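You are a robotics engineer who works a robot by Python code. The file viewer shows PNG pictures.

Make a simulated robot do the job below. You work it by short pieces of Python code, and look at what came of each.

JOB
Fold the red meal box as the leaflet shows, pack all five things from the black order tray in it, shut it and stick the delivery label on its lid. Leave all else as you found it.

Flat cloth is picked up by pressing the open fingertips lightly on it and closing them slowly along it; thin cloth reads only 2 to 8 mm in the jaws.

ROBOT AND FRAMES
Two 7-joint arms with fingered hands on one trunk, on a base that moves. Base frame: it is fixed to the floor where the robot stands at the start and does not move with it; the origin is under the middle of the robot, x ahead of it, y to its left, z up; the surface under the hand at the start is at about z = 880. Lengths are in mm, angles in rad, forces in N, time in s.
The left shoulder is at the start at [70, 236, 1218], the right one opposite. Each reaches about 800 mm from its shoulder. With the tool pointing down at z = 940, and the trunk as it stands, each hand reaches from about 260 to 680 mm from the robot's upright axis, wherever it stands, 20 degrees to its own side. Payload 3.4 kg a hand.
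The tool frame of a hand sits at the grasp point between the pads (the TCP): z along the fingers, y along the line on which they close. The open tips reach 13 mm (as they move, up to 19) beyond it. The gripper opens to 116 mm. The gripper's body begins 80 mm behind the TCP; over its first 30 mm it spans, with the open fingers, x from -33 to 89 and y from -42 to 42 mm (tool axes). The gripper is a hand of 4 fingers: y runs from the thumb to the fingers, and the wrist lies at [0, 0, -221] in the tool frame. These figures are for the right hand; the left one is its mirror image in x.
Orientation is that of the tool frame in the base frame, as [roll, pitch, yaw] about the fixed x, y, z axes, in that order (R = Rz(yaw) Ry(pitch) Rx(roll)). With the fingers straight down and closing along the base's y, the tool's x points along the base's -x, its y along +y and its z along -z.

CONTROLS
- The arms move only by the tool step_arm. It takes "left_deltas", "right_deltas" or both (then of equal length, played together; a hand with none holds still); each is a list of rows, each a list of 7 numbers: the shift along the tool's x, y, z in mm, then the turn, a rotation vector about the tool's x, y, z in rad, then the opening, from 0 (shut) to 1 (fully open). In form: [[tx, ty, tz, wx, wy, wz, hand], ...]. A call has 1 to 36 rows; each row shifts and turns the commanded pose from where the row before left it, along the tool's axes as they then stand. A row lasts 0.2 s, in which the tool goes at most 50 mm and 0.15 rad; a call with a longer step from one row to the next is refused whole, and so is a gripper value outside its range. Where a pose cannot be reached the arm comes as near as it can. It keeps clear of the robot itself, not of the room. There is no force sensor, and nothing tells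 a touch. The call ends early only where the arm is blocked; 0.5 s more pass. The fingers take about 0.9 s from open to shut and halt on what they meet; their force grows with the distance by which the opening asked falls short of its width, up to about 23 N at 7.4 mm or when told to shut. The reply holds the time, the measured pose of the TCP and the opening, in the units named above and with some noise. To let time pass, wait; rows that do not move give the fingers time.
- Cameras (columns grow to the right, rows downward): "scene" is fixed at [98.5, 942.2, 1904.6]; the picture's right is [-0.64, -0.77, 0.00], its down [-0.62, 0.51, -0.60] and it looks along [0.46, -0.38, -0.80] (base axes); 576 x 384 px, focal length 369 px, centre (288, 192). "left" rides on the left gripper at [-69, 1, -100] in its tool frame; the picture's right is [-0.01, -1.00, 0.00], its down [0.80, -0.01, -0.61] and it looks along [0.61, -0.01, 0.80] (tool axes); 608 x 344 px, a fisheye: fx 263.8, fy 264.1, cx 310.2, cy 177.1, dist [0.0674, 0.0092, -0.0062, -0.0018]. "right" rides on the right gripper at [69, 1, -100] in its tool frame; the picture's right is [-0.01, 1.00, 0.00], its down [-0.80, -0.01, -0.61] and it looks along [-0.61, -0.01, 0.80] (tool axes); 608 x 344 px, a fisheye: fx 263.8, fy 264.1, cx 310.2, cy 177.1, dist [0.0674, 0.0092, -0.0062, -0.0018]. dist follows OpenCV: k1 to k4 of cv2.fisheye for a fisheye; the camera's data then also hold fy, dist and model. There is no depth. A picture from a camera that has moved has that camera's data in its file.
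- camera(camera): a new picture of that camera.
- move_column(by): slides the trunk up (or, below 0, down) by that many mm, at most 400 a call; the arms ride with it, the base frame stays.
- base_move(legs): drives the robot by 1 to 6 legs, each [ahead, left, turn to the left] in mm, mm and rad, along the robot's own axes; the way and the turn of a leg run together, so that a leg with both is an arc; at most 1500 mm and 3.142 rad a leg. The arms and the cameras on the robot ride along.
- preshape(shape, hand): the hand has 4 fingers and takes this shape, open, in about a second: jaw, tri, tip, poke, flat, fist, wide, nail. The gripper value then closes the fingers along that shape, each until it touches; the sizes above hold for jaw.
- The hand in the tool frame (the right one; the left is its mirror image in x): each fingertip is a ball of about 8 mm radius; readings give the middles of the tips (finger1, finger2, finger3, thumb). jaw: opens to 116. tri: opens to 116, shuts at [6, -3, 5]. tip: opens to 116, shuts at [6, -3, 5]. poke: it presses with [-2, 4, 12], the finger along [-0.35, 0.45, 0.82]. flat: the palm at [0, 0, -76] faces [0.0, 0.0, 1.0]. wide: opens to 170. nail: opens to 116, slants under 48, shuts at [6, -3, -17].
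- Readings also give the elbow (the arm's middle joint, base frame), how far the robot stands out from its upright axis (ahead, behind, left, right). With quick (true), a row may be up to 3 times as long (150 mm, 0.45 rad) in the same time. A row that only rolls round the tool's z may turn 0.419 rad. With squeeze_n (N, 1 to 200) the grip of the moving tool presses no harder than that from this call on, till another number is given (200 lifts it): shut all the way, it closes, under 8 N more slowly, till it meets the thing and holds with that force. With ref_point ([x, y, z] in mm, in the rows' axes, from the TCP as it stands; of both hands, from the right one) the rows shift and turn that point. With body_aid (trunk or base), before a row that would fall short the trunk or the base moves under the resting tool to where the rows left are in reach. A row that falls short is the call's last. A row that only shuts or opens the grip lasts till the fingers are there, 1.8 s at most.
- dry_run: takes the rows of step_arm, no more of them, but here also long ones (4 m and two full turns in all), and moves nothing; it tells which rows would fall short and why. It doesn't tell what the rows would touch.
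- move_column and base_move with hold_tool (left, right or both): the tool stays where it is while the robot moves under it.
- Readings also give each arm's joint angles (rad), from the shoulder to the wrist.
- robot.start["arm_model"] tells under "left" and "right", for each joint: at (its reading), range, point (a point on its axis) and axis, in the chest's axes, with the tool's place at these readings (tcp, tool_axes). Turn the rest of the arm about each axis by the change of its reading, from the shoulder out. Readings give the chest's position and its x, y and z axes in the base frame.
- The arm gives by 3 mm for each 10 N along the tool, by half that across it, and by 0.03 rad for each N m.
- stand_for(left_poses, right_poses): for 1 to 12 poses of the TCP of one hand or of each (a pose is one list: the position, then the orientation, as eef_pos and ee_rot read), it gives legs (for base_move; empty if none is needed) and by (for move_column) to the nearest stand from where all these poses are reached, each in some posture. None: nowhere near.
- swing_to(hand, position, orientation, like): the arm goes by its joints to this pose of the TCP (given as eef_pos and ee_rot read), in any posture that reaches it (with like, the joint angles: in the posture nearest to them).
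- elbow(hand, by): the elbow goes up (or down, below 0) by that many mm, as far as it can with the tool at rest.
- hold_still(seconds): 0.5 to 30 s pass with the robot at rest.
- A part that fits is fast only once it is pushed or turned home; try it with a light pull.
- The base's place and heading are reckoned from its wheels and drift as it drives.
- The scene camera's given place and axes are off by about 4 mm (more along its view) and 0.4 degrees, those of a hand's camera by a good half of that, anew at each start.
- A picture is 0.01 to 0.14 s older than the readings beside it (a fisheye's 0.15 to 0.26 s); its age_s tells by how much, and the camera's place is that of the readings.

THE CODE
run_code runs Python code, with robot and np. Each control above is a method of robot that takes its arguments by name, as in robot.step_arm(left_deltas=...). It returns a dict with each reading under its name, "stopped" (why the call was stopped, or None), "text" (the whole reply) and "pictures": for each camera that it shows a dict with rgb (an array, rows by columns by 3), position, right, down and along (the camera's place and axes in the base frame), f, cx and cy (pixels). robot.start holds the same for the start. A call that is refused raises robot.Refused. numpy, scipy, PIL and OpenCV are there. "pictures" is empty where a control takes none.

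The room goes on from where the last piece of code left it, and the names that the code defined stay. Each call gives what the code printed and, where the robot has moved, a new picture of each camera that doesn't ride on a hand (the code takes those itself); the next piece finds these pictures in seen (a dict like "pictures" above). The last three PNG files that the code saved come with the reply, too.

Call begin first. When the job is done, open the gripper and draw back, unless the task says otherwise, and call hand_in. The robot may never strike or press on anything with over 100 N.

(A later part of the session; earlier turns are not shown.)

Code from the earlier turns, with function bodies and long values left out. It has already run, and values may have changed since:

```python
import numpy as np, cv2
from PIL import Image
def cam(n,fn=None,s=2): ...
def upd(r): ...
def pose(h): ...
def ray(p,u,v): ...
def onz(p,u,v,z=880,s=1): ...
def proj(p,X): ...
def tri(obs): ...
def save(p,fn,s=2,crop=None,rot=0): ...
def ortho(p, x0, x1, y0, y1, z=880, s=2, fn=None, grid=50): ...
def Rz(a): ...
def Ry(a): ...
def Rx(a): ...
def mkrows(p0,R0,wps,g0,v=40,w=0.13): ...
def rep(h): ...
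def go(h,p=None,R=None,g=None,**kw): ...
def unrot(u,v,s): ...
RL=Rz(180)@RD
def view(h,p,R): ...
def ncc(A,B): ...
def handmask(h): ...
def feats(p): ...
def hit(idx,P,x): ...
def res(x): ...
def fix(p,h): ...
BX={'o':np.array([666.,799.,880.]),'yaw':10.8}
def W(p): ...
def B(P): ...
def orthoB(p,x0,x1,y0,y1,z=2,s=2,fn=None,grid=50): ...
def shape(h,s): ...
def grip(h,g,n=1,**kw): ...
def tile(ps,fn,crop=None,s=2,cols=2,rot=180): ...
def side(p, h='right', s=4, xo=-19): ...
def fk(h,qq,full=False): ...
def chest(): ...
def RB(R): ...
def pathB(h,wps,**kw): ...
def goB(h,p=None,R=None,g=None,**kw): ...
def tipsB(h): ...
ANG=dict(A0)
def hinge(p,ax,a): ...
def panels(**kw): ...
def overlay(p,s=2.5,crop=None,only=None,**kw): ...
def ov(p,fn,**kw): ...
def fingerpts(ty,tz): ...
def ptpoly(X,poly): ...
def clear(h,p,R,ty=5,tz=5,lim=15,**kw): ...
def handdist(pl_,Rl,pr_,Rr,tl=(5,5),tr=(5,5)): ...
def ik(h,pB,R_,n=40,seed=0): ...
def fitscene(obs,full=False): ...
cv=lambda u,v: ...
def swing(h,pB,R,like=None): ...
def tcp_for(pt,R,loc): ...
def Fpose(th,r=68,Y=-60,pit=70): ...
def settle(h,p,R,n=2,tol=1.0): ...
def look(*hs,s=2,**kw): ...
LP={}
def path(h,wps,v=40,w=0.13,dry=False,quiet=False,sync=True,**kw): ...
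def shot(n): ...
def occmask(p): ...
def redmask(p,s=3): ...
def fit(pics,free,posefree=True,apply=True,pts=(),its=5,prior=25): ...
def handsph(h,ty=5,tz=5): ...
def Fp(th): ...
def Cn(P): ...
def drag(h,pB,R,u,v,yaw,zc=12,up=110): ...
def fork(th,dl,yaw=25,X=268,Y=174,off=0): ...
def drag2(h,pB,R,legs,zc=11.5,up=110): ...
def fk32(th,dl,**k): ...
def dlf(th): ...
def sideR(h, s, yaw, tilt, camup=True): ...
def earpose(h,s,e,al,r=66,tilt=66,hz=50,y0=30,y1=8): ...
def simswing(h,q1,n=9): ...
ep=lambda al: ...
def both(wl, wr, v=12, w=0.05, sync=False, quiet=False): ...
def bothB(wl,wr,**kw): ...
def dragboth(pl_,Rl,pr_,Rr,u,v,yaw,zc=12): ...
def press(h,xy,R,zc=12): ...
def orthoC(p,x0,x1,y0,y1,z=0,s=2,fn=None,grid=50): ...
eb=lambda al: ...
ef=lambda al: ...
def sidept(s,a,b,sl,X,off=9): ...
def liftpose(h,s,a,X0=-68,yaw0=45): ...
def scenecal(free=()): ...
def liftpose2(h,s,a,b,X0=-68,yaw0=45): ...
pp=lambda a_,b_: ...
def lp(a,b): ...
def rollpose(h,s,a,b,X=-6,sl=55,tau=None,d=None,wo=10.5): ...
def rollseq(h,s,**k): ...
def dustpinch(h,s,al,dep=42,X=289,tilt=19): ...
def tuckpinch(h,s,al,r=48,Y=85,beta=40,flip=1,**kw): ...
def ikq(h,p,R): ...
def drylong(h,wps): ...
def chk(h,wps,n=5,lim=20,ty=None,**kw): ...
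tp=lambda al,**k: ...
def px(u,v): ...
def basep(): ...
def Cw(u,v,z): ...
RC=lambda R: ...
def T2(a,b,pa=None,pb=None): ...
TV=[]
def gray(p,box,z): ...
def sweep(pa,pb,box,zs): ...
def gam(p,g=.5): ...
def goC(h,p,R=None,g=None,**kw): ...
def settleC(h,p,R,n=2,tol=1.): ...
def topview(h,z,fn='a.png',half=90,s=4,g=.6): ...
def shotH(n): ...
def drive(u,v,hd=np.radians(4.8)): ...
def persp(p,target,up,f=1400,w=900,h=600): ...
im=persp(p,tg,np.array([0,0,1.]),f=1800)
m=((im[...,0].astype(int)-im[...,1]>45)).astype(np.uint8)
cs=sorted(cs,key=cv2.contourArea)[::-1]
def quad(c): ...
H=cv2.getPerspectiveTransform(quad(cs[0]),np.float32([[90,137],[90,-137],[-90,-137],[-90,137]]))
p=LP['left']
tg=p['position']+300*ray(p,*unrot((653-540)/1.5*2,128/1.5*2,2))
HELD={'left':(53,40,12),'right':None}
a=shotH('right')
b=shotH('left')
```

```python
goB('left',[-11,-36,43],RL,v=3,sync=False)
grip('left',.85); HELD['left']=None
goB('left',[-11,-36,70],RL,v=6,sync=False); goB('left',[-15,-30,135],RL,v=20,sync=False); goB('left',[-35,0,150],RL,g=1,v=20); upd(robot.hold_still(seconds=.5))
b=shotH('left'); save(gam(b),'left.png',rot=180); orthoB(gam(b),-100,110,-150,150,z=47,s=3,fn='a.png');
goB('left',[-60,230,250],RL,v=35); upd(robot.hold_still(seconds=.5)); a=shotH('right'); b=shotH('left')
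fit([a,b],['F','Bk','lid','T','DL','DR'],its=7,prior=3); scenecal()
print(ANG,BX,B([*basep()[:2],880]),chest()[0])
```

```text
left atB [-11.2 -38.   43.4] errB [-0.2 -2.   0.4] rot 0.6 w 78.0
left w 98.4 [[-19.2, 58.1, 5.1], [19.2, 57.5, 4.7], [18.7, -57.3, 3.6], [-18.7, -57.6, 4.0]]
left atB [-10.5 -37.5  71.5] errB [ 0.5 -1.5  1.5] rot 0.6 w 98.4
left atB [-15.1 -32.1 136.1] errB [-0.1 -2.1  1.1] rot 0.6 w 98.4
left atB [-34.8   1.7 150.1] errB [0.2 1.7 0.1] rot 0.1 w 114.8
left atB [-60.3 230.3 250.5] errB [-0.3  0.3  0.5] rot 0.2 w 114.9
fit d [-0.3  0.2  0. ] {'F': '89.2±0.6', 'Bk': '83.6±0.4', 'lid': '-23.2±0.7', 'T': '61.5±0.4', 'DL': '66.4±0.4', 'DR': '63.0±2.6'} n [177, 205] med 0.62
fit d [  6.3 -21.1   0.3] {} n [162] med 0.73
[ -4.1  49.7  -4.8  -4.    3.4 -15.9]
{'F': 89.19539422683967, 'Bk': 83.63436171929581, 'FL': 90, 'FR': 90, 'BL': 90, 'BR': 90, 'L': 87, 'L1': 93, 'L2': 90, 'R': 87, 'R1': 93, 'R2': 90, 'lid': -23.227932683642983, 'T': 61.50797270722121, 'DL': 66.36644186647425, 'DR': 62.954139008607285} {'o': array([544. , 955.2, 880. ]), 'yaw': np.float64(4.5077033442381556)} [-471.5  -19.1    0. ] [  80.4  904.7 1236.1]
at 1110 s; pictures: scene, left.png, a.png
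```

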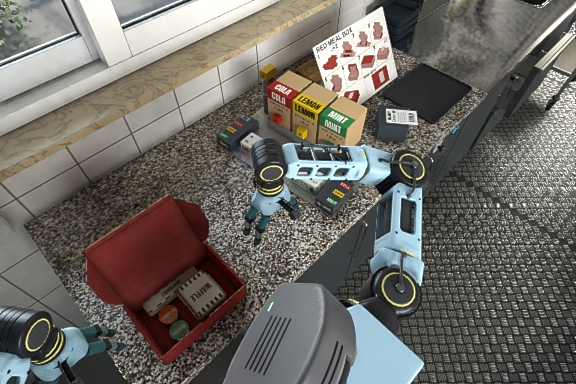

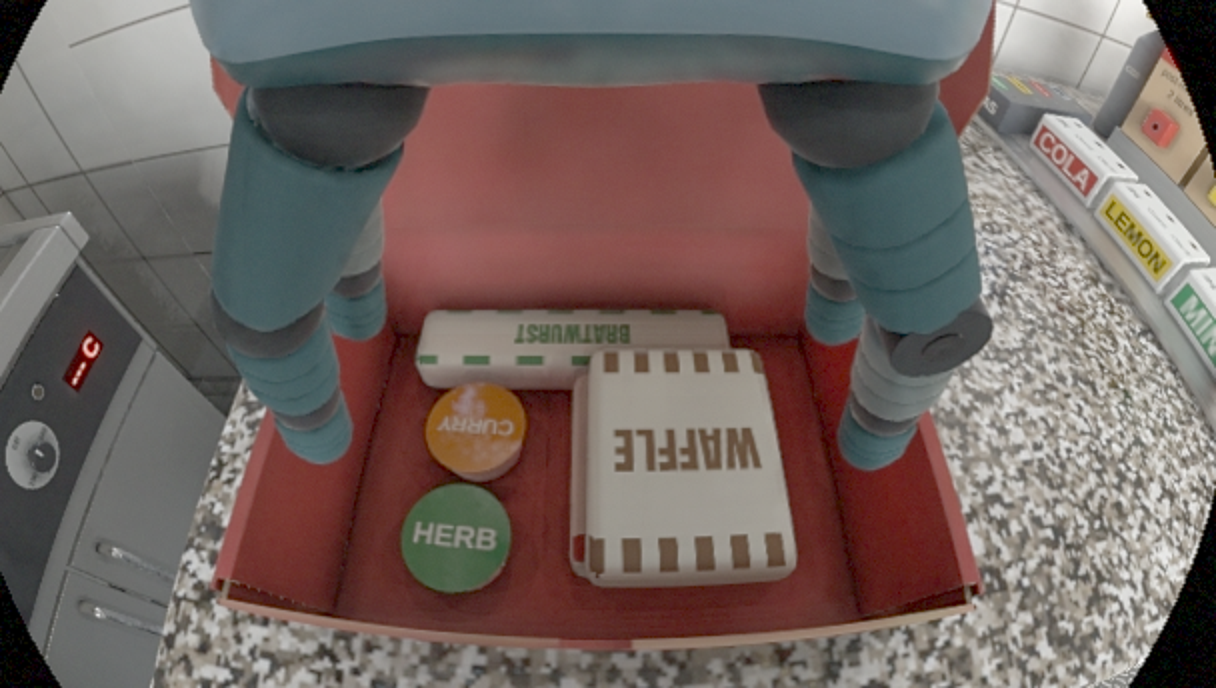

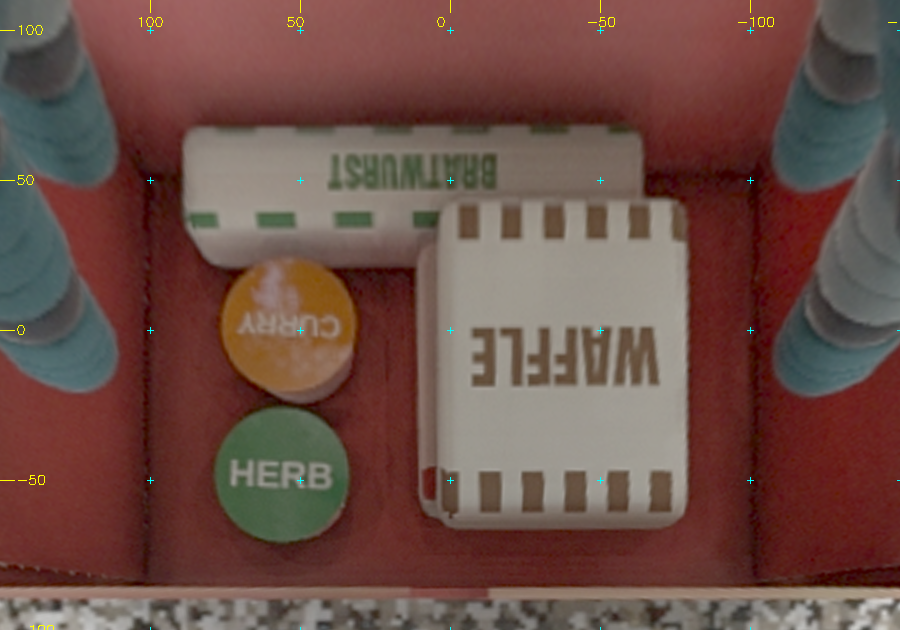

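```python
ANG.update(F=88,Bk=85,lid=-24.6,T=62,DL=66,DR=64)
def lidfr(phi):
    panels(lid=180-phi-ANG['Bk']); T=panels.T['lid']; return (T@np.array([167,0,.8,1]))[:3],T[:3,0],T[:3,2]
def cornerpose(h,phi,D,alpha,beta=25,YA=106,dB=45,rm=125,gapA=0,rad=9.5):
    s=1 if h=='left' else -1; o,er,en=lidfr(phi); eY=np.array([0,s,0.]); a,b,d=np.radians([alpha,beta,D])
    z=-(np.cos(b)*np.array([-np.cos(a),0,np.sin(a)])+np.sin(b)*eY)
    Bp=eY*(123+dB*np.cos(d)+rad*np.sin(d))+en*(dB*np.sin(d)-rad*np.cos(d)); Ap=eY*(Bp@eY-(132.5-YA))-en*(rad+gapA)
    dr=-((Ap-Bp)@z)/(er@z); Ap=o+Ap+er*(rm+dr/2); Bp=o+Bp+er*(rm-dr/2)
    y=(Ap-Bp); L=np.linalg.norm(y); y/=L; out=np.cross(y,z); out*=np.sign(out@eY); x=out*(1 if h=='right' else -1)
    R=np.stack([x,np.cross(z,x),z],1); return (Ap+Bp)/2+19*out-5*z,R,(L/2-8)/58,dr
def clear2(h,p,R,g,lim=12,**kw):
    sp=handsph(h,8+58*g,5); X=np.array(p)+sp[:,:3]@R.T; o=[]
    for n,poly in panels(**kw).items():
        d=ptpoly(X,poly)-sp[:,3]-.8
        for k in range(4):
            m=sp[:,4]==k
            if d[m].min()<lim: o.append('%s %.0f%s'%(n,d[m].min(),'tfbc'[k]))
    return ', '.join(o)
c0,Rc=chest(); SH={h:B(c0+Rc@np.array([67,236*s,0])) for h,s in(('left',1),('right',-1))}; print(SH)
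for phi,D,al in ((119,66,92),(100,66,88),(80,80,82),(70,92,78),(55,92,72),(40,92,64),(28,92,58),(18,92,54)):
    p,R,g,dr=cornerpose('left',phi,D,al); wr=p-221*R[:,2]
    print(phi,p,'g %.2f dr %.0f wr %.0f'%(g,dr,np.linalg.norm(wr-SH['left'])),clear2('left',p,R,g,lid=180-phi-ANG['Bk'],DL=D),[(round(a[0],2),np.round(a[1],1).tolist()) for a in ikq('left',p,R)[:2]])
```

```text
{'left': array([-396.9,  221.4,  355.9]), 'right': array([-401.3, -250.5,  356. ])}
119 [150.4 154.3 194.1] g 0.43 dr 38 wr 556 lid -0t, lid -1f, T 11t, T 1f, DL -0t, DL -1f [(np.float64(0.49), [1.7, 0.5, -1.6, 0.8, -1.1, 1.5, -0.1]), (np.float64(0.1), [1.8, -0.3, 2.1, 0.8, -1.6, -1.7, 2.3])]
100 [111.2 153.7 204.4] g 0.36 dr 23 wr 504 lid 1t, lid 3f, T 7f, DL 1t, DL 3f [(np.float64(0.6), [1.7, 0.7, -1.6, 1.2, -1.2, 1.4, -0.0]), (np.float64(0.04), [2.2, -0.4, 2.5, 1.2, 1.2, 1.4, -1.1])]
80 [ 65.1 144.  200.1] g 0.37 dr 11 wr 437 lid 1t, lid 6f, DL 1t, DL 7f [(np.float64(0.71), [1.6, 0.9, -1.5, 1.6, -1.3, 1.3, 0.2]), (np.float64(0.18), [-0.9, 2.4, 0.8, 1.6, -0.8, 0.9, -0.1])]
70 [ 43.4 134.9 191.8] g 0.39 dr 5 wr 400 lid 1t, lid 7f, DL 1t, DL 9f [(np.float64(0.69), [1.5, 1.0, -1.4, 1.8, -1.4, 1.2, 0.3]), (np.float64(0.24), [-0.8, 2.3, 0.7, 1.8, -0.9, 0.8, 0.0])]
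55 [ 16.6 134.9 173.5] g 0.39 dr -4 wr 352 lid 1t, lid 10f, DL 1t, DL 9f [(np.float64(0.47), [1.4, 1.1, -1.3, 2.0, -1.6, 1.1, 0.3]), (np.float64(0.32), [-0.7, 2.2, 0.6, 2.0, -1.1, 0.6, 0.2])]
40 [ -4.6 135.  149.3] g 0.40 dr -11 wr 306 lid 1t, lid 11f, DL 1t, DL 9f [(np.float64(0.28), [1.2, 1.2, -1.2, 2.2, -1.8, 1.0, 0.4]), (np.float64(0.28), [1.3, 1.2, -1.4, 2.2, 1.3, -1.0, -2.7])]
28 [-16.4 135.1 126.3] g 0.41 dr -17 wr 281 lid 1t, DL 1t, DL 9f [(np.float64(0.18), [0.9, 1.3, -1.1, 2.3, -2.1, 0.9, 0.5]), (np.float64(0.18), [1.3, 1.3, -1.5, 2.3, 1.1, -0.8, -2.6])]
18 [-22.5 135.2 105.4] g 0.43 dr -25 wr 272 lid 1t, FL -5t, FL 5f, L -5t, L -1f, L1 -8t, L1 -1f, L2 -9t, L2 2f, DL 1t, DL 9f [(np.float64(0.14), [1.2, 1.3, -1.5, 2.4, 0.9, -0.8, -2.5]), (np.float64(0.14), [0.6, 1.3, -0.9, 2.4, -2.3, 0.9, 0.5])]
at 1110 s; pictures: none, as the robot has not moved
```

```python
def start(h,off):
    p,R,g,dr=cornerpose(h,119.6,65,98,beta=30,rm=108,gapA=9,YA=108); s=1 if h=='left' else -1
    return p+np.array([0,s*off,0]),R,g
Q1={}
for h in('left','right'):
    for off in (60,40,20,6):
        p,R,g=start(h,off); print(h,off,p,'g %.2f wr %.0f'%(g,np.linalg.norm(p-221*R[:,2]-SH[h])),clear2(h,p,R,g))
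    p,R,g=start(h,60); p=p+[-130,20*(1 if h=='left' else -1),60]; k=ik(h,p,R); Q1[h]=(p,R,[a[1] for a in k if a[1][4]<0 and a[1][5]>0 and a[1][0]>0][0]); rep(h); simswing(h,Q1[h][2])
```

```text
left 60 [145.8 216.  174. ] g 0.47 wr 579 
left 40 [145.8 196.  174. ] g 0.47 wr 576 
left 20 [145.8 176.  174. ] g 0.47 wr 573 
left 6 [145.8 162.  174. ] g 0.47 wr 572 lid 12t, DL 7t, DL 12f
  margin 0.42 [1.74, 1.08, -1.6, 1.5, -0.97, 1.58, 0.09] elbowB [-242.8  445.8  382.5]
  margin 0.30 [-0.76, 2.26, 0.6, 1.5, -0.5, 1.34, -0.18] elbowB [-249.2  418.3  476.2]
  margin 0.13 [2.29, -0.27, 2.38, 1.5, -2.08, -1.65, 1.97] elbowB [-181.7  163.1  518.2]
  margin 0.11 [2.33, -0.23, 2.45, 1.5, 0.99, 1.6, -1.14] elbowB [-186.3  174.   527.4]
left [ 467.2 1180.3 1130.7] x [1.0, 0.08, 0.0] y [0.08, -1.0, -0.0] z [0.0, 0.0, -1.0] w 114.9 q [2.0, 1.12, -1.68, 2.03, 1.86, -1.74, -0.64]
   tcp [-61.4 230.1 251.8] C [ 80.5  20.2 251.8] wristC [ 79.7  19.8 473.2] elbC [-119.1  243.3  414.4] 
   tcp [ 63.8 218.8 279.5] C [205.7   8.3 279.5] wristC [ 96.   32.  470.4] elbC [-116.3  242.5  410.8] 
   tcp [155.4 213.7 353.5] C [297.2   2.7 353.5] wristC [111.6  44.9 466.5] elbC [-113.6  241.7  407.1] 
   tcp [191.7 195.4 437.6] C [333.4 -15.8 437.6] wristC [126.3  58.6 461.6] elbC [-111.   240.9  403.3] 
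   tcp [177.9 158.5 488.8] C [319.4 -52.6 488.8] wristC [140.1  73.  455.8] elbC [-108.6  240.1  399.3] 
   tcp [136.7 118.7 479.3] C [278.  -92.2 479.3] wristC [153.   88.  449.1] elbC [-106.2  239.3  395.3] 
   tcp [ 91.4 105.8 410.7] C [ 232.7 -104.9  410.7] wristC [164.8 103.6 441.5] elbC [-103.9  238.5  391.1] 
   tcp [ 52.5 144.5 313.9] C [193.9 -66.  313.9] wristC [175.5 119.7 433.1] elbC [-101.8  237.6  386.8] 
   tcp [ 15.8 236.  234. ] C [157.7  25.7 234. ] wristC [185.  136.3 423.8] elbC [-99.8 236.8 382.5] 
right 60 [ 145.8 -216.   174. ] g 0.47 wr 579 
right 40 [ 145.8 -196.   174. ] g 0.47 wr 577 
right 20 [ 145.8 -176.   174. ] g 0.47 wr 575 
right 6 [ 145.8 -162.   174. ] g 0.47 wr 574 lid 12t, DR 5t, DR 9f
  margin 0.47 [1.74, 1.0, -1.59, 1.52, -0.97, 1.54, 0.16] elbowB [-233.8 -469.2  383.7]
  margin 0.25 [-0.82, 2.32, 0.69, 1.52, -0.5, 1.3, -0.11] elbowB [-242.3 -442.2  476.3]
  margin 0.11 [1.41, 0.96, -1.14, 1.52, 1.98, -1.69, -2.9] elbowB [-225.9 -464.1  339.3]
  margin 0.08 [2.34, -0.32, 2.48, 1.52, -2.09, -1.6, 2.04] elbowB [-195.  -184.4  524.6]
right [ 490.8  696.8 1131.2] x [-1.0, -0.07, -0.0] y [-0.07, 1.0, -0.0] z [0.0, -0.0, -1.0] w 115.3 q [1.72, 1.09, -1.34, 2.07, 1.8, -1.85, -0.55]
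   tcp [ -75.6 -253.8  252.2] C [  63.9 -463.6  252.2] wristC [  63.3 -463.7  473.6] elbC [-116.6 -692.8  383.7] 
   tcp [  47.7 -233.7  277. ] C [ 187.2 -444.1  277. ] wristC [  81.3 -472.9  469.3] elbC [-113.8 -691.1  383.7] 
   tcp [ 142.  -225.8  348.6] C [ 281.6 -436.7  348.6] wristC [  98.4 -482.9  464.2] elbC [-111.  -689.3  383.7] 
   tcp [ 182.2 -208.1  433.8] C [ 321.8 -419.2  433.8] wristC [ 114.7 -493.6  458.4] elbC [-108.3 -687.5  383.7] 
   tcp [ 170.6 -170.9  489.3] C [ 310.4 -381.9  489.3] wristC [ 130.2 -505.   452.1] elbC [-105.7 -685.7  383.7] 
   tcp [ 129.4 -127.5  484. ] C [ 269.5 -338.4  484. ] wristC [ 144.6 -517.   445.4] elbC [-103.  -683.8  383.7] 
   tcp [  83.9 -109.   416.4] C [ 224.  -319.6  416.4] wristC [ 158.  -529.8  438.4] elbC [-100.5 -682.   383.7] 
   tcp [  47.  -143.7  317. ] C [ 186.9 -354.1  317. ] wristC [ 170.3 -543.1  431.2] elbC [ -97.9 -680.1  383.7] 
   tcp [  15.8 -236.   234. ] C [ 155.3 -446.2  234. ] wristC [ 181.4 -557.1  423.9] elbC [ -95.4 -678.2  383.7]
at 1110 s; pictures: none, as the robot has not moved
```

```python
for al,be,rm in ((90,30,105),(88,35,105),(85,35,100),(85,40,100)):
    for h in ('left','right'):
        p,R,g,dr=cornerpose(h,119.6,65,al,beta=be,rm=rm,gapA=9,YA=108); p2,R2,g2,_=cornerpose(h,119.6,65,al,beta=be,rm=rm,gapA=0,YA=108)
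        print(al,be,rm,h,'g %.2f dr %.0f wr %.0f'%(g,dr,np.linalg.norm(p-221*R[:,2]-SH[h])),clear2(h,p,R,g),'|',clear2(h,p2,R2,g2))
for h in('left','right'): swing(h,*Q1[h])
grip('left',.5,squeeze_n=200); grip('right',.5,squeeze_n=200)
look('scene','left','right')
```

```text
90 30 105 left g 0.53 dr 48 wr 543 lid 9t, lid 8f, DL 1t, DL 5f | lid 1t, lid 2f, T 10f, DL 1t, DL 2f
90 30 105 right g 0.53 dr 48 wr 546 lid 9t, lid 8f, DR -0t, DR 3f | lid 1t, lid 2f, T 10f, DR -0t, DR 2f
88 35 105 left g 0.56 dr 54 wr 539 lid 9t, lid 9f, DL 1t, DL 7f | lid 1t, lid 3f, DL 1t, DL 3f
88 35 105 right g 0.56 dr 54 wr 541 lid 9t, lid 9f, DR -0t, DR 5f | lid 1t, lid 3f, DR -0t, DR 3f
85 35 100 left g 0.59 dr 59 wr 527 lid 8t, lid 8f, DL 1t, DL 6f | lid 1t, lid 2f, DL 1t, DL 2f
85 35 100 right g 0.59 dr 59 wr 529 lid 8t, lid 8f, DR -0t, DR 4f | lid 1t, lid 2f, DR -0t, DR 2f
85 40 100 left g 0.62 dr 63 wr 531 lid 9t, lid 9f, DL 1t, DL 8f | lid 1t, lid 4f, DL 1t, DL 4f
85 40 100 right g 0.62 dr 63 wr 532 lid 9t, lid 9f, DR -0t, DR 6f | lid 1t, lid 4f, DR -0t, DR 4f
None
left [ 540.9 1191.3 1113.5] x [-0.27, -0.82, 0.51] y [-0.96, 0.27, -0.07] z [-0.08, -0.51, -0.86] w 114.9 q [1.74, 1.09, -1.58, 1.51, -0.97, 1.59, 0.11]
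None
right [ 578.9  721.5 1114. ] x [0.39, -0.76, -0.51] y [-0.91, -0.41, -0.07] z [-0.16, 0.5, -0.85] w 115.3 q [1.68, 1.01, -1.51, 1.53, -1.0, 1.56, 0.18]
left w 57.3 [[-19.4, 37.4, 4.7], [18.7, 37.4, 5.4], [19.0, -36.9, 4.7], [-18.3, -37.9, 4.7]]
right w 57.9 [[19.2, 36.4, 5.1], [-18.9, 36.9, 5.3], [-19.0, -37.7, 4.6], [19.1, -36.9, 4.1]]
at 1122 s; pictures: scene, s.png, left.png, right.png
```

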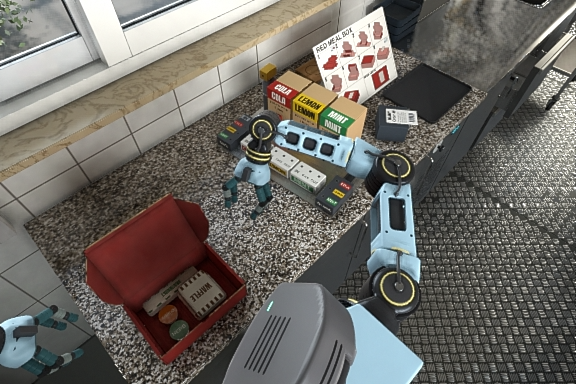

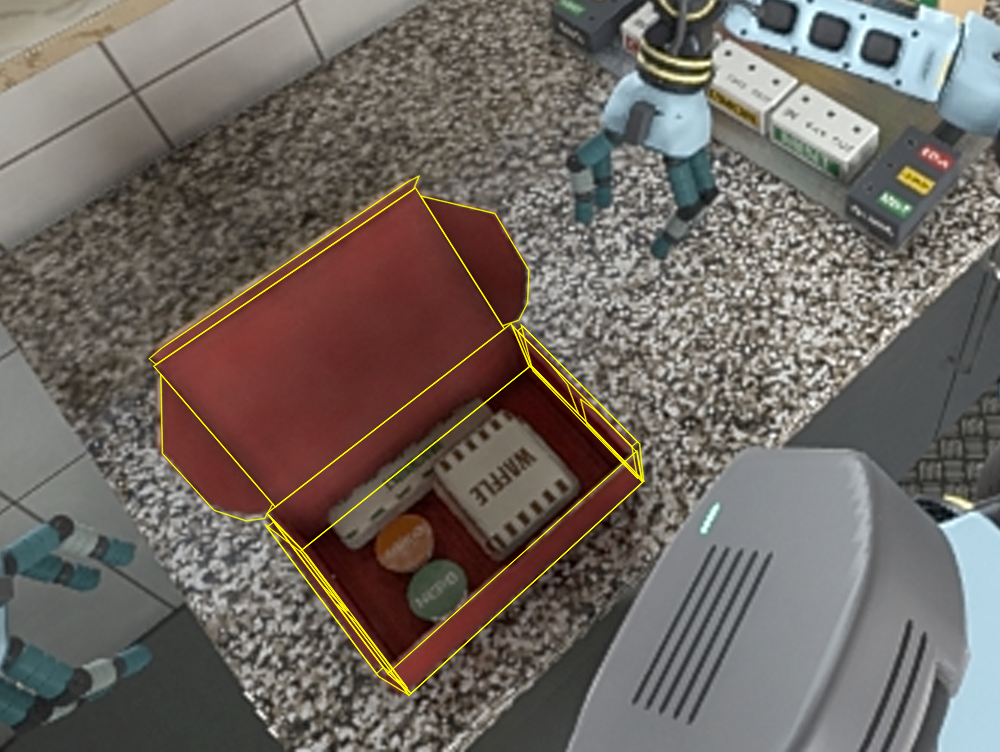

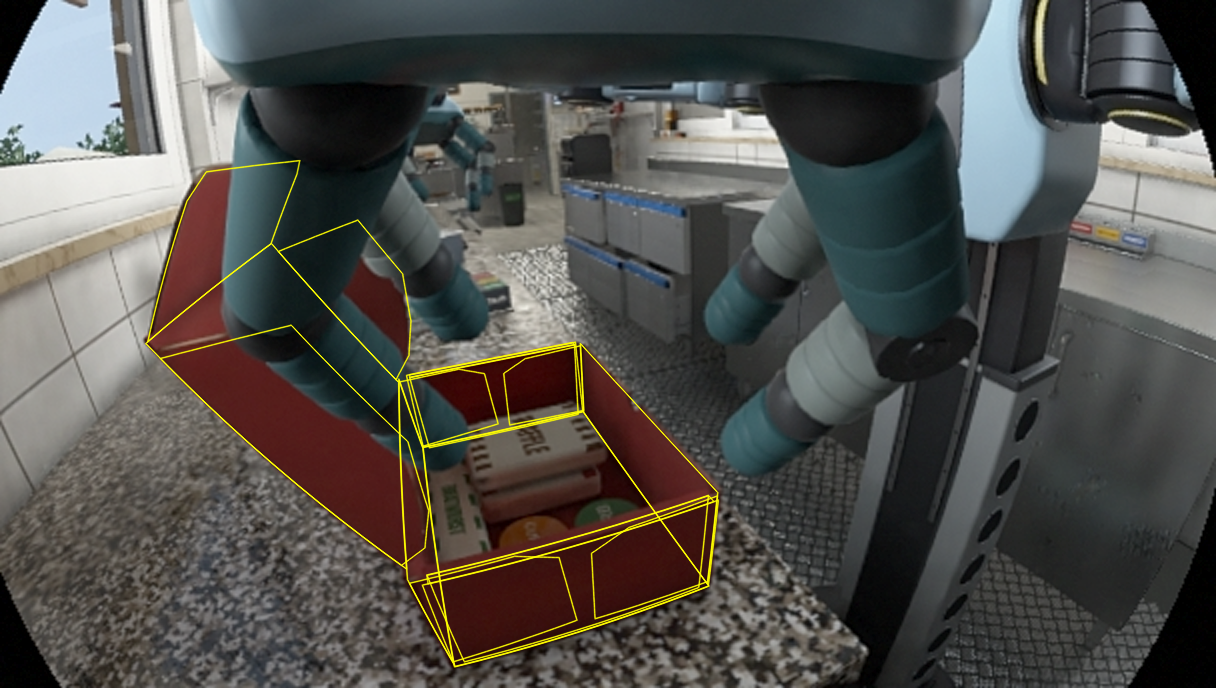

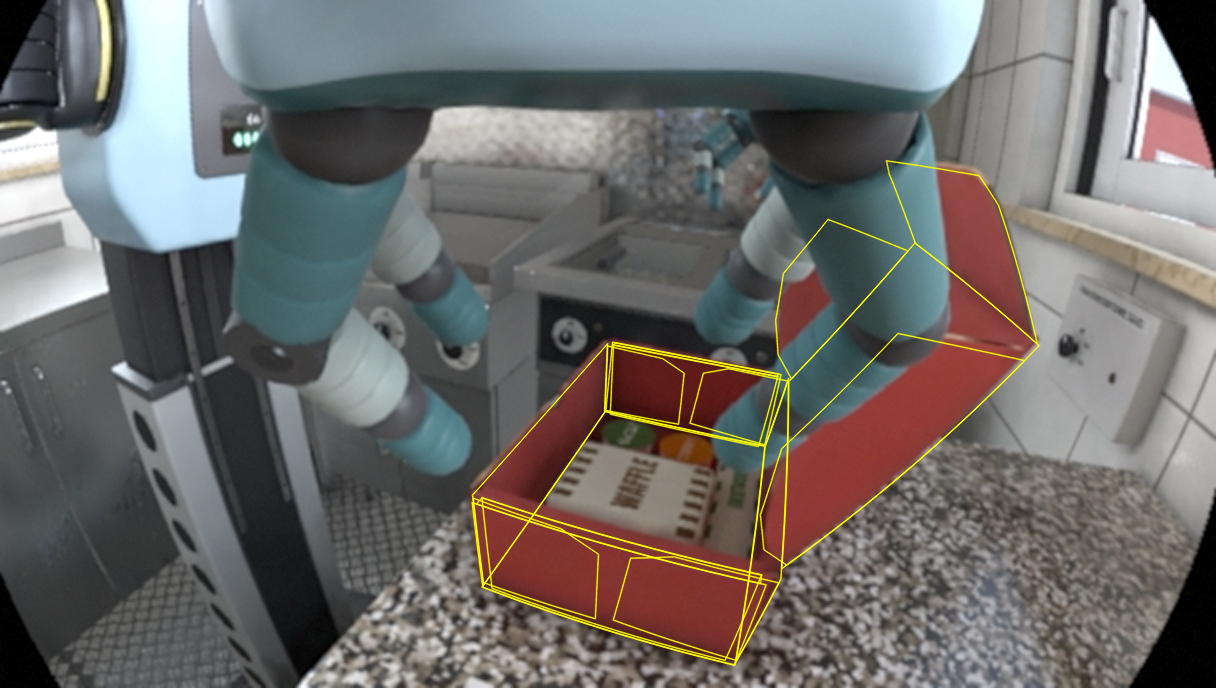

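```python
from scipy.optimize import brentq
fit([LP['left'],LP['right']],['F','Bk','lid','T','DL','DR'],its=7,prior=2); print(ANG)
GC=.48
def cp(h,phi,D=None,gapA=0,off=0):
    al=np.interp(phi,[28,40,55,70,80,100,120],[60,66,72,78,82,88,91]); be=np.interp(phi,[90,120],[25,31]); rm=np.interp(phi,[80,120],[124,106])
    if D is None: D=np.interp(phi,[76,104],[92,65])
    f=lambda dB:cornerpose(h,phi,D,al,beta=be,rm=rm,dB=dB,gapA=gapA,YA=107)
    dB=brentq(lambda d:f(d)[2]-GC,10,70); p,R,g,dr=f(dB); cp.info=(round(dB),round(dr),round(D))
    return p+np.array([0,off*(1 if h=='left' else -1),0]),R
ph0=180-ANG['Bk']-ANG['lid']; print(ph0)
PH=[ph0,112,104,97,90,83,76,70,63,56,49,42,36]
for phi in PH:
    p,R=cp('left',phi); print(round(phi),p,cp.info,clear2('left',p,R,GC,lid=180-phi-ANG['Bk'],DL=cp.info[2],lim=10))
for h in('left','right'):
    pre=[cp(h,ph0,gapA=9,off=70),cp(h,ph0,gapA=9,off=4)]
    chk(h,[(pre[0][0]+[0,0,30],pre[0][1])]+pre,lim=12)
    drylong(h,pre+[cp(h,phi) for phi in PH])
```

```text
fit d [-0.1  1.2 -0.3] {'F': '86.0±0.4', 'Bk': '84.0±0.4', 'lid': '-22.8±0.4', 'T': '61.3±0.2', 'DL': '66.7±2.1', 'DR': '62.5±3.4'} n [151, 151] med 0.54
{'F': 86.01350183466462, 'Bk': 84.03732527869056, 'FL': 90, 'FR': 90, 'BL': 90, 'BR': 90, 'L': 87, 'L1': 93, 'L2': 90, 'R': 87, 'R1': 93, 'R2': 90, 'lid': -22.803210126513832, 'T': 61.315332033242925, 'DL': 66.71654464069684, 'DR': 62.54221597413553}
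118.76588484782327
119 [140.1 157.3 177.2] (50, 44, 65) lid 2t, lid 3f, DL 1t, DL 3f
112 [126.9 159.6 185.1] (55, 38, 65) lid 3t, lid 5f, DL 1t, DL 5f
104 [110.2 161.9 192.1] (60, 30, 65) lid 4t, lid 8f, DL 1t, DL 5f
97 [ 95.1 155.6 196.1] (59, 24, 72) lid 1t, lid 4f, DL 1t, DL 4f
90 [ 79.7 149.1 198.2] (58, 18, 78) lid 1t, lid 3f, T 10f, DL 0t, DL 3f
83 [ 64.4 142.4 197.8] (57, 12, 85) lid 1t, lid 5f, DL 0t, DL 6f
76 [ 49.6 135.7 193.8] (57, 7, 92) lid 1t, lid 6f, DL 1t, DL 9f
70 [ 37.8 135.7 187.9] (57, 3, 92) lid 1t, lid 7f, DL 1t, DL 9f
63 [ 25.1 135.7 179.6] (57, -2, 92) lid 1t, lid 8f, DL 1t, DL 9f
56 [ 13.8 135.7 169.9] (57, -7, 92) lid 1t, lid 9f, DL 1t, DL 9f
49 [  3.8 135.7 159. ] (56, -12, 92) lid 1t, lid 10f, DL 1t, DL 9f
42 [ -4.6 135.8 147.1] (55, -17, 92) lid 1t, DL 1t, DL 9f
36 [-10.7 135.8 136.3] (54, -20, 92) lid 1t, DL 1t, DL 9f
 seg 0 ['', '', '', '', '']
 seg 1 ['', '', '', '', '']
 seg 2 ['', '', '', '', 'lid 10f, DL 6t']
every row is in reach
 seg 0 ['', '', '', '', '']
 seg 1 ['', '', '', '', '']
 seg 2 ['', '', '', '', 'lid 10f, DR 3t']
every row is in reach
at 1122 s; pictures: scene
```

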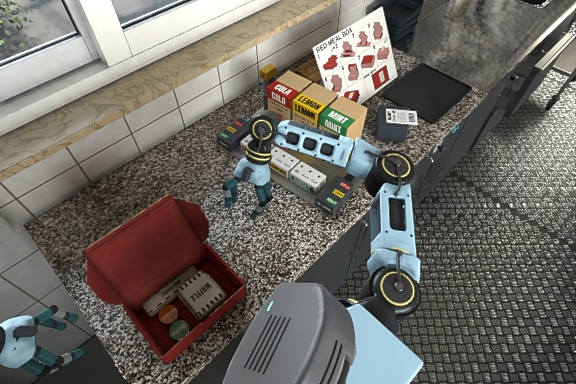

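```python
def cp(h,phi,D=None,gapA=0,off=0):
    al=np.interp(phi,[28,40,55,70,80,100,120],[60,66,72,78,82,88,91]); be=np.interp(phi,[90,120],[25,31]); rm=np.interp(phi,[80,120],[124,106])
    if D is None: D=np.interp(phi,[80,110],[91,86])
    f=lambda dB:cornerpose(h,phi,D,al,beta=be,rm=rm,dB=dB,gapA=gapA,YA=107)
    dB=brentq(lambda d:f(d)[2]-GC,10,70); p,R,g,dr=f(dB); cp.info=(round(dB),round(dr),round(D))
    return p+np.array([0,off*(1 if h=='left' else -1),0]),R
for phi in PH[:7]:
    p,R=cp('left',phi); print(round(phi),p,cp.info,clear2('left',p,R,GC,lid=180-phi-ANG['Bk'],DL=cp.info[2],lim=10))
ok=True
for h in('left','right'):
    pre=[cp(h,ph0,gapA=7,off=85),cp(h,ph0,gapA=7,off=24)]
    print(cp.info); chk(h,[(pre[0][0]+[0,0,30],pre[0][1])]+pre,lim=12)
    ok&=drylong(h,pre+[cp(h,phi) for phi in PH])
assert ok
for h in('left','right'):
    p,R=cp(h,ph0,gapA=7,off=85); pathB(h,[(p+[0,0,30],R,GC),(p,R)],v=25,quiet=True); p,R=cp(h,ph0,gapA=7,off=30); goB(h,p,R,v=12); settle(h,p,R)
look('scene','left','right')
```

```text
119 [140.1 140.1 177.2] (42, 44, 86) lid -1t, lid -7f, T -4f, DL 1t, DL -7f
112 [126.9 140.5 185.1] (46, 38, 86) lid -0t, lid -4f, T -3f, DL 1t, DL -4f
104 [110.2 140.1 192.1] (51, 30, 87) lid 1t, lid -0f, T 0f, DL 1t, DL 0f
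97 [ 95.1 139.3 196.1] (53, 24, 88) lid 1t, lid 2f, T 4f, DL 1t, DL 3f
90 [ 79.7 138.3 198.2] (55, 18, 89) lid 1t, lid 3f, T 7f, DL 0t, DL 6f
83 [ 64.4 137.2 197.8] (56, 12, 90) lid 1t, lid 5f, DL 0t, DL 8f
76 [ 49.6 136.7 193.8] (57, 7, 91) lid 1t, lid 6f, DL 1t, DL 9f
(35, 44, 86)
 seg 0 ['', '', '', '', '']
 seg 1 ['', '', '', '', '']
 seg 2 ['', '', '', '', 'lid 11t, DL 11t']
every row is in reach
(35, 44, 86)
 seg 0 ['', '', '', '', '']
 seg 1 ['', '', '', '', '']
 seg 2 ['', '', '', '', 'lid 11t, DR 7t']
every row is in reach
left atB [146.8 170.7 173.9] errB [0.5 1.2 0.1] rot 0.2 w 55.4
right atB [ 144.2 -169.1  174.4] errB [-2.1  0.5  0.6] rot 0.3 w 55.4
at 1134 s; pictures: scene, s.png, left.png, right.png
```

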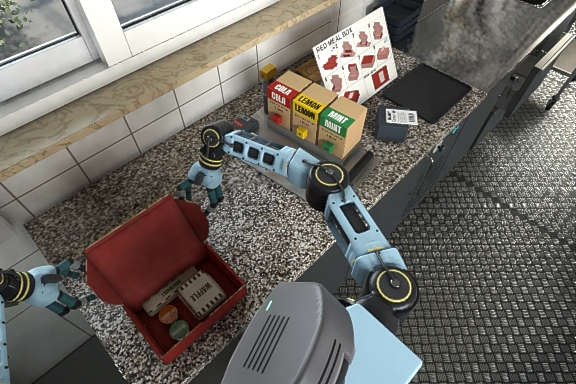

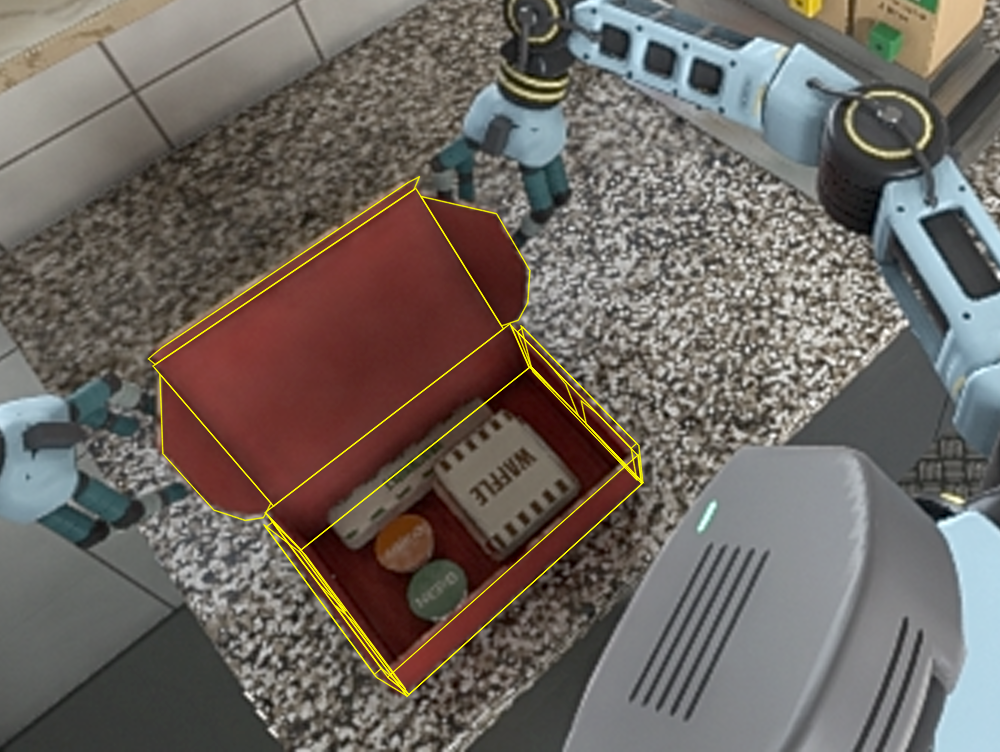

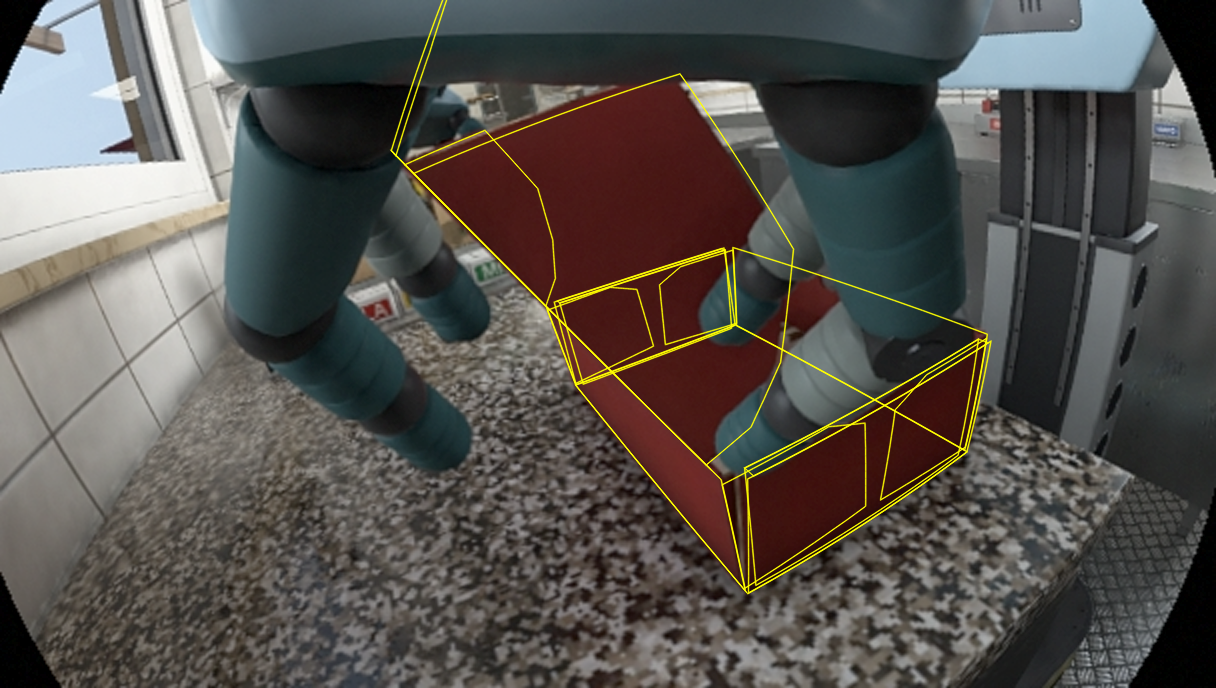

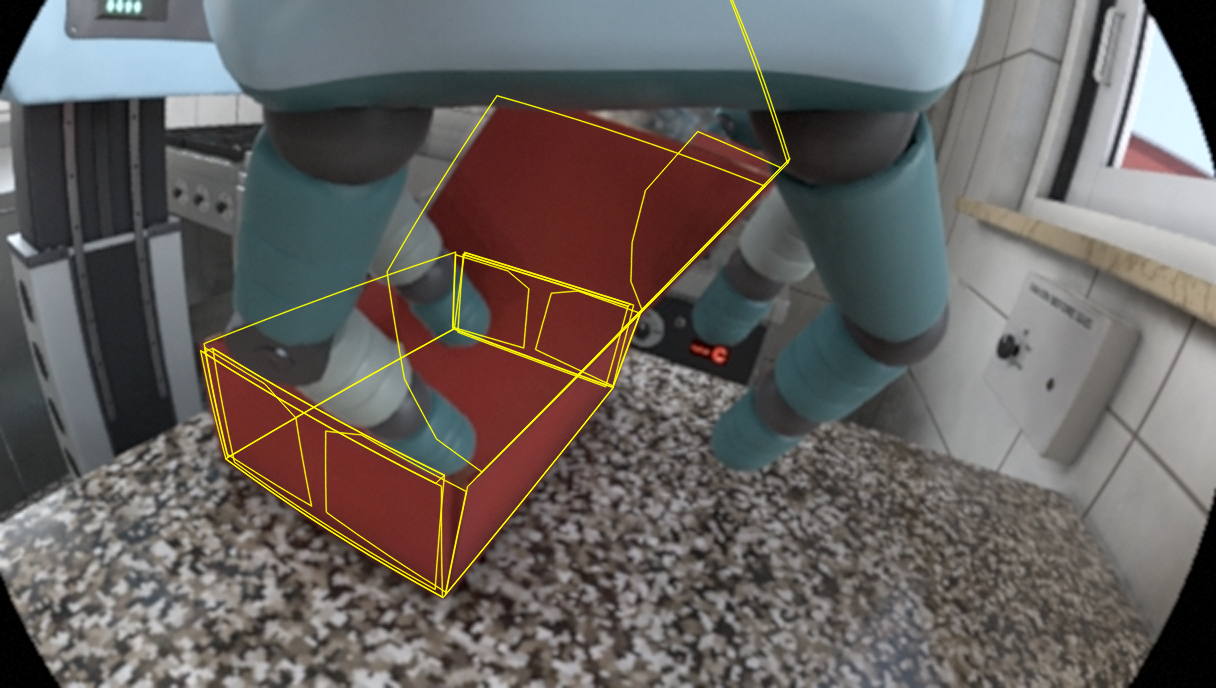

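```python
def run(steps,v=6,w=.05):
    bothB([cp('left',ph,**k) for ph,k in steps],[cp('right',ph,**k) for ph,k in steps],v=v,w=w)
run([(ph0,dict(gapA=7,off=11)),(ph0-3,dict(gapA=2,off=9)),(110,dict(off=7)),(104,dict(off=4)),(97,dict(off=1)),(90,{})])
upd(robot.hold_still(seconds=.5)); ANG.update(lid=90-ANG['Bk'],DL=89,DR=89)
look('scene','left','right')
```

```text
left atB [ 78.7 137.6 196.4] errB [-1.  -0.8 -1.8] w 55.7
right atB [  79.1 -137.9  198.8] errB [-0.6  0.4  0.6] w 55.4
at 1139 s; pictures: scene, s.png, left.png, right.png
```

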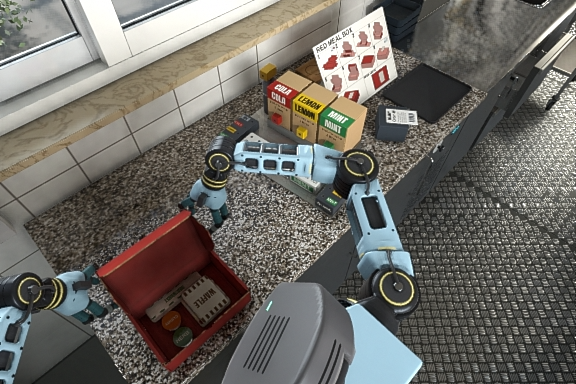

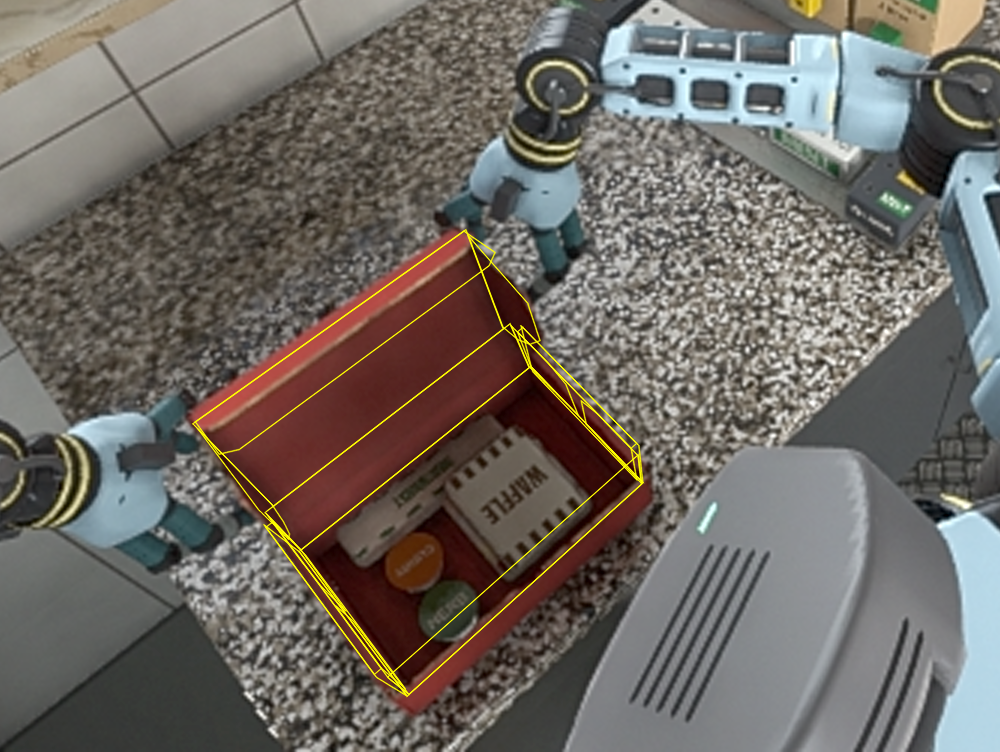

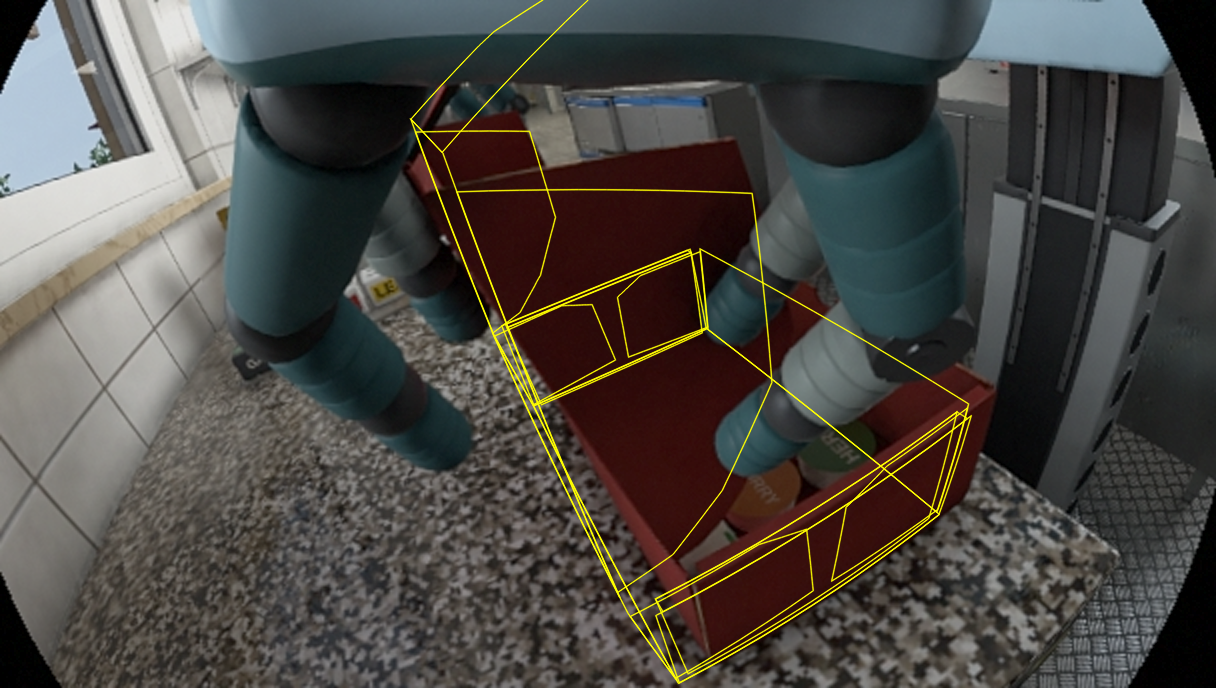

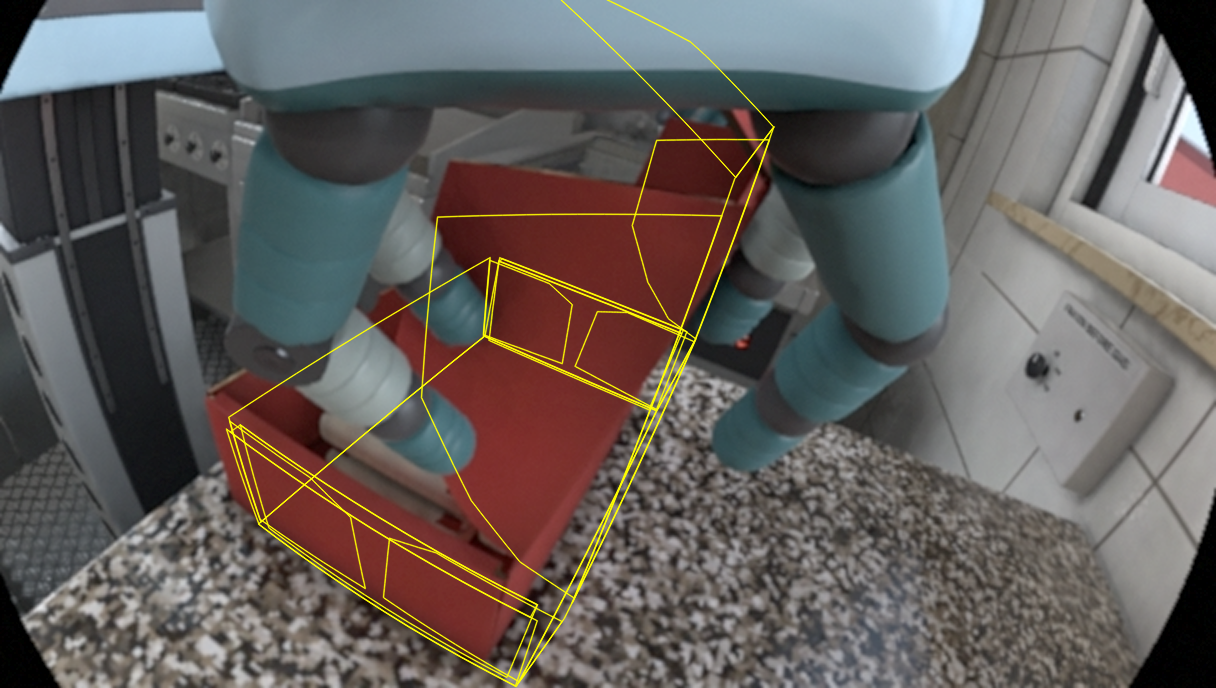

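```python
BXa=dict(BX)
BX['o']=W([-20,0,0]); ANG['lid']=90-10-ANG['Bk']
for i in range(2): fit([LP['left'],LP['right'],LP['scene']],['Bk','lid','T','DL','DR'],its=7,prior=5)
ov(LP['left'],'left.png',s=2); ov(LP['right'],'right.png',s=2); ov(LP['scene'],'s.png',s=3,crop=(100,400,1100,1152))
print(180-ANG['Bk']-ANG['lid'],tipsB('left'),tipsB('right'))
for uv in ((1118,552),(1035,640)): print(B(onz(LP['left'],*unrot(*uv,2))))
```

```text
fit d [ 1.6  1.6 -0.1] {'Bk': '93.0±1.7', 'lid': '-17.0±2.8', 'T': '61.3±5.0', 'DL': '88.1±0.6', 'DR': '89.4±1.0'} n [79, 80, 81] med 0.72
fit d [ 0.1 -0.   0. ] {'Bk': '95.2±0.9', 'lid': '-20.5±1.4', 'T': '61.3±5.0', 'DL': '87.9±0.6', 'DR': '89.6±0.9'} n [84, 85, 82] med 0.74
105.35572386421543 [[ 72.5 164.  176.8]
 [ 55.4 132.2 190.3]
 [120.2 107.7 207.9]
 [137.  137.5 195.3]] [[  74.2 -165.9  180.1]
 [  56.7 -134.3  194.3]
 [ 120.9 -109.6  210.6]
 [ 138.2 -139.   196.5]]
[-127.4  220.6    0. ]
[-49.7 218.2   0. ]
at 1139 s; pictures: left.png, right.png, s.png
```

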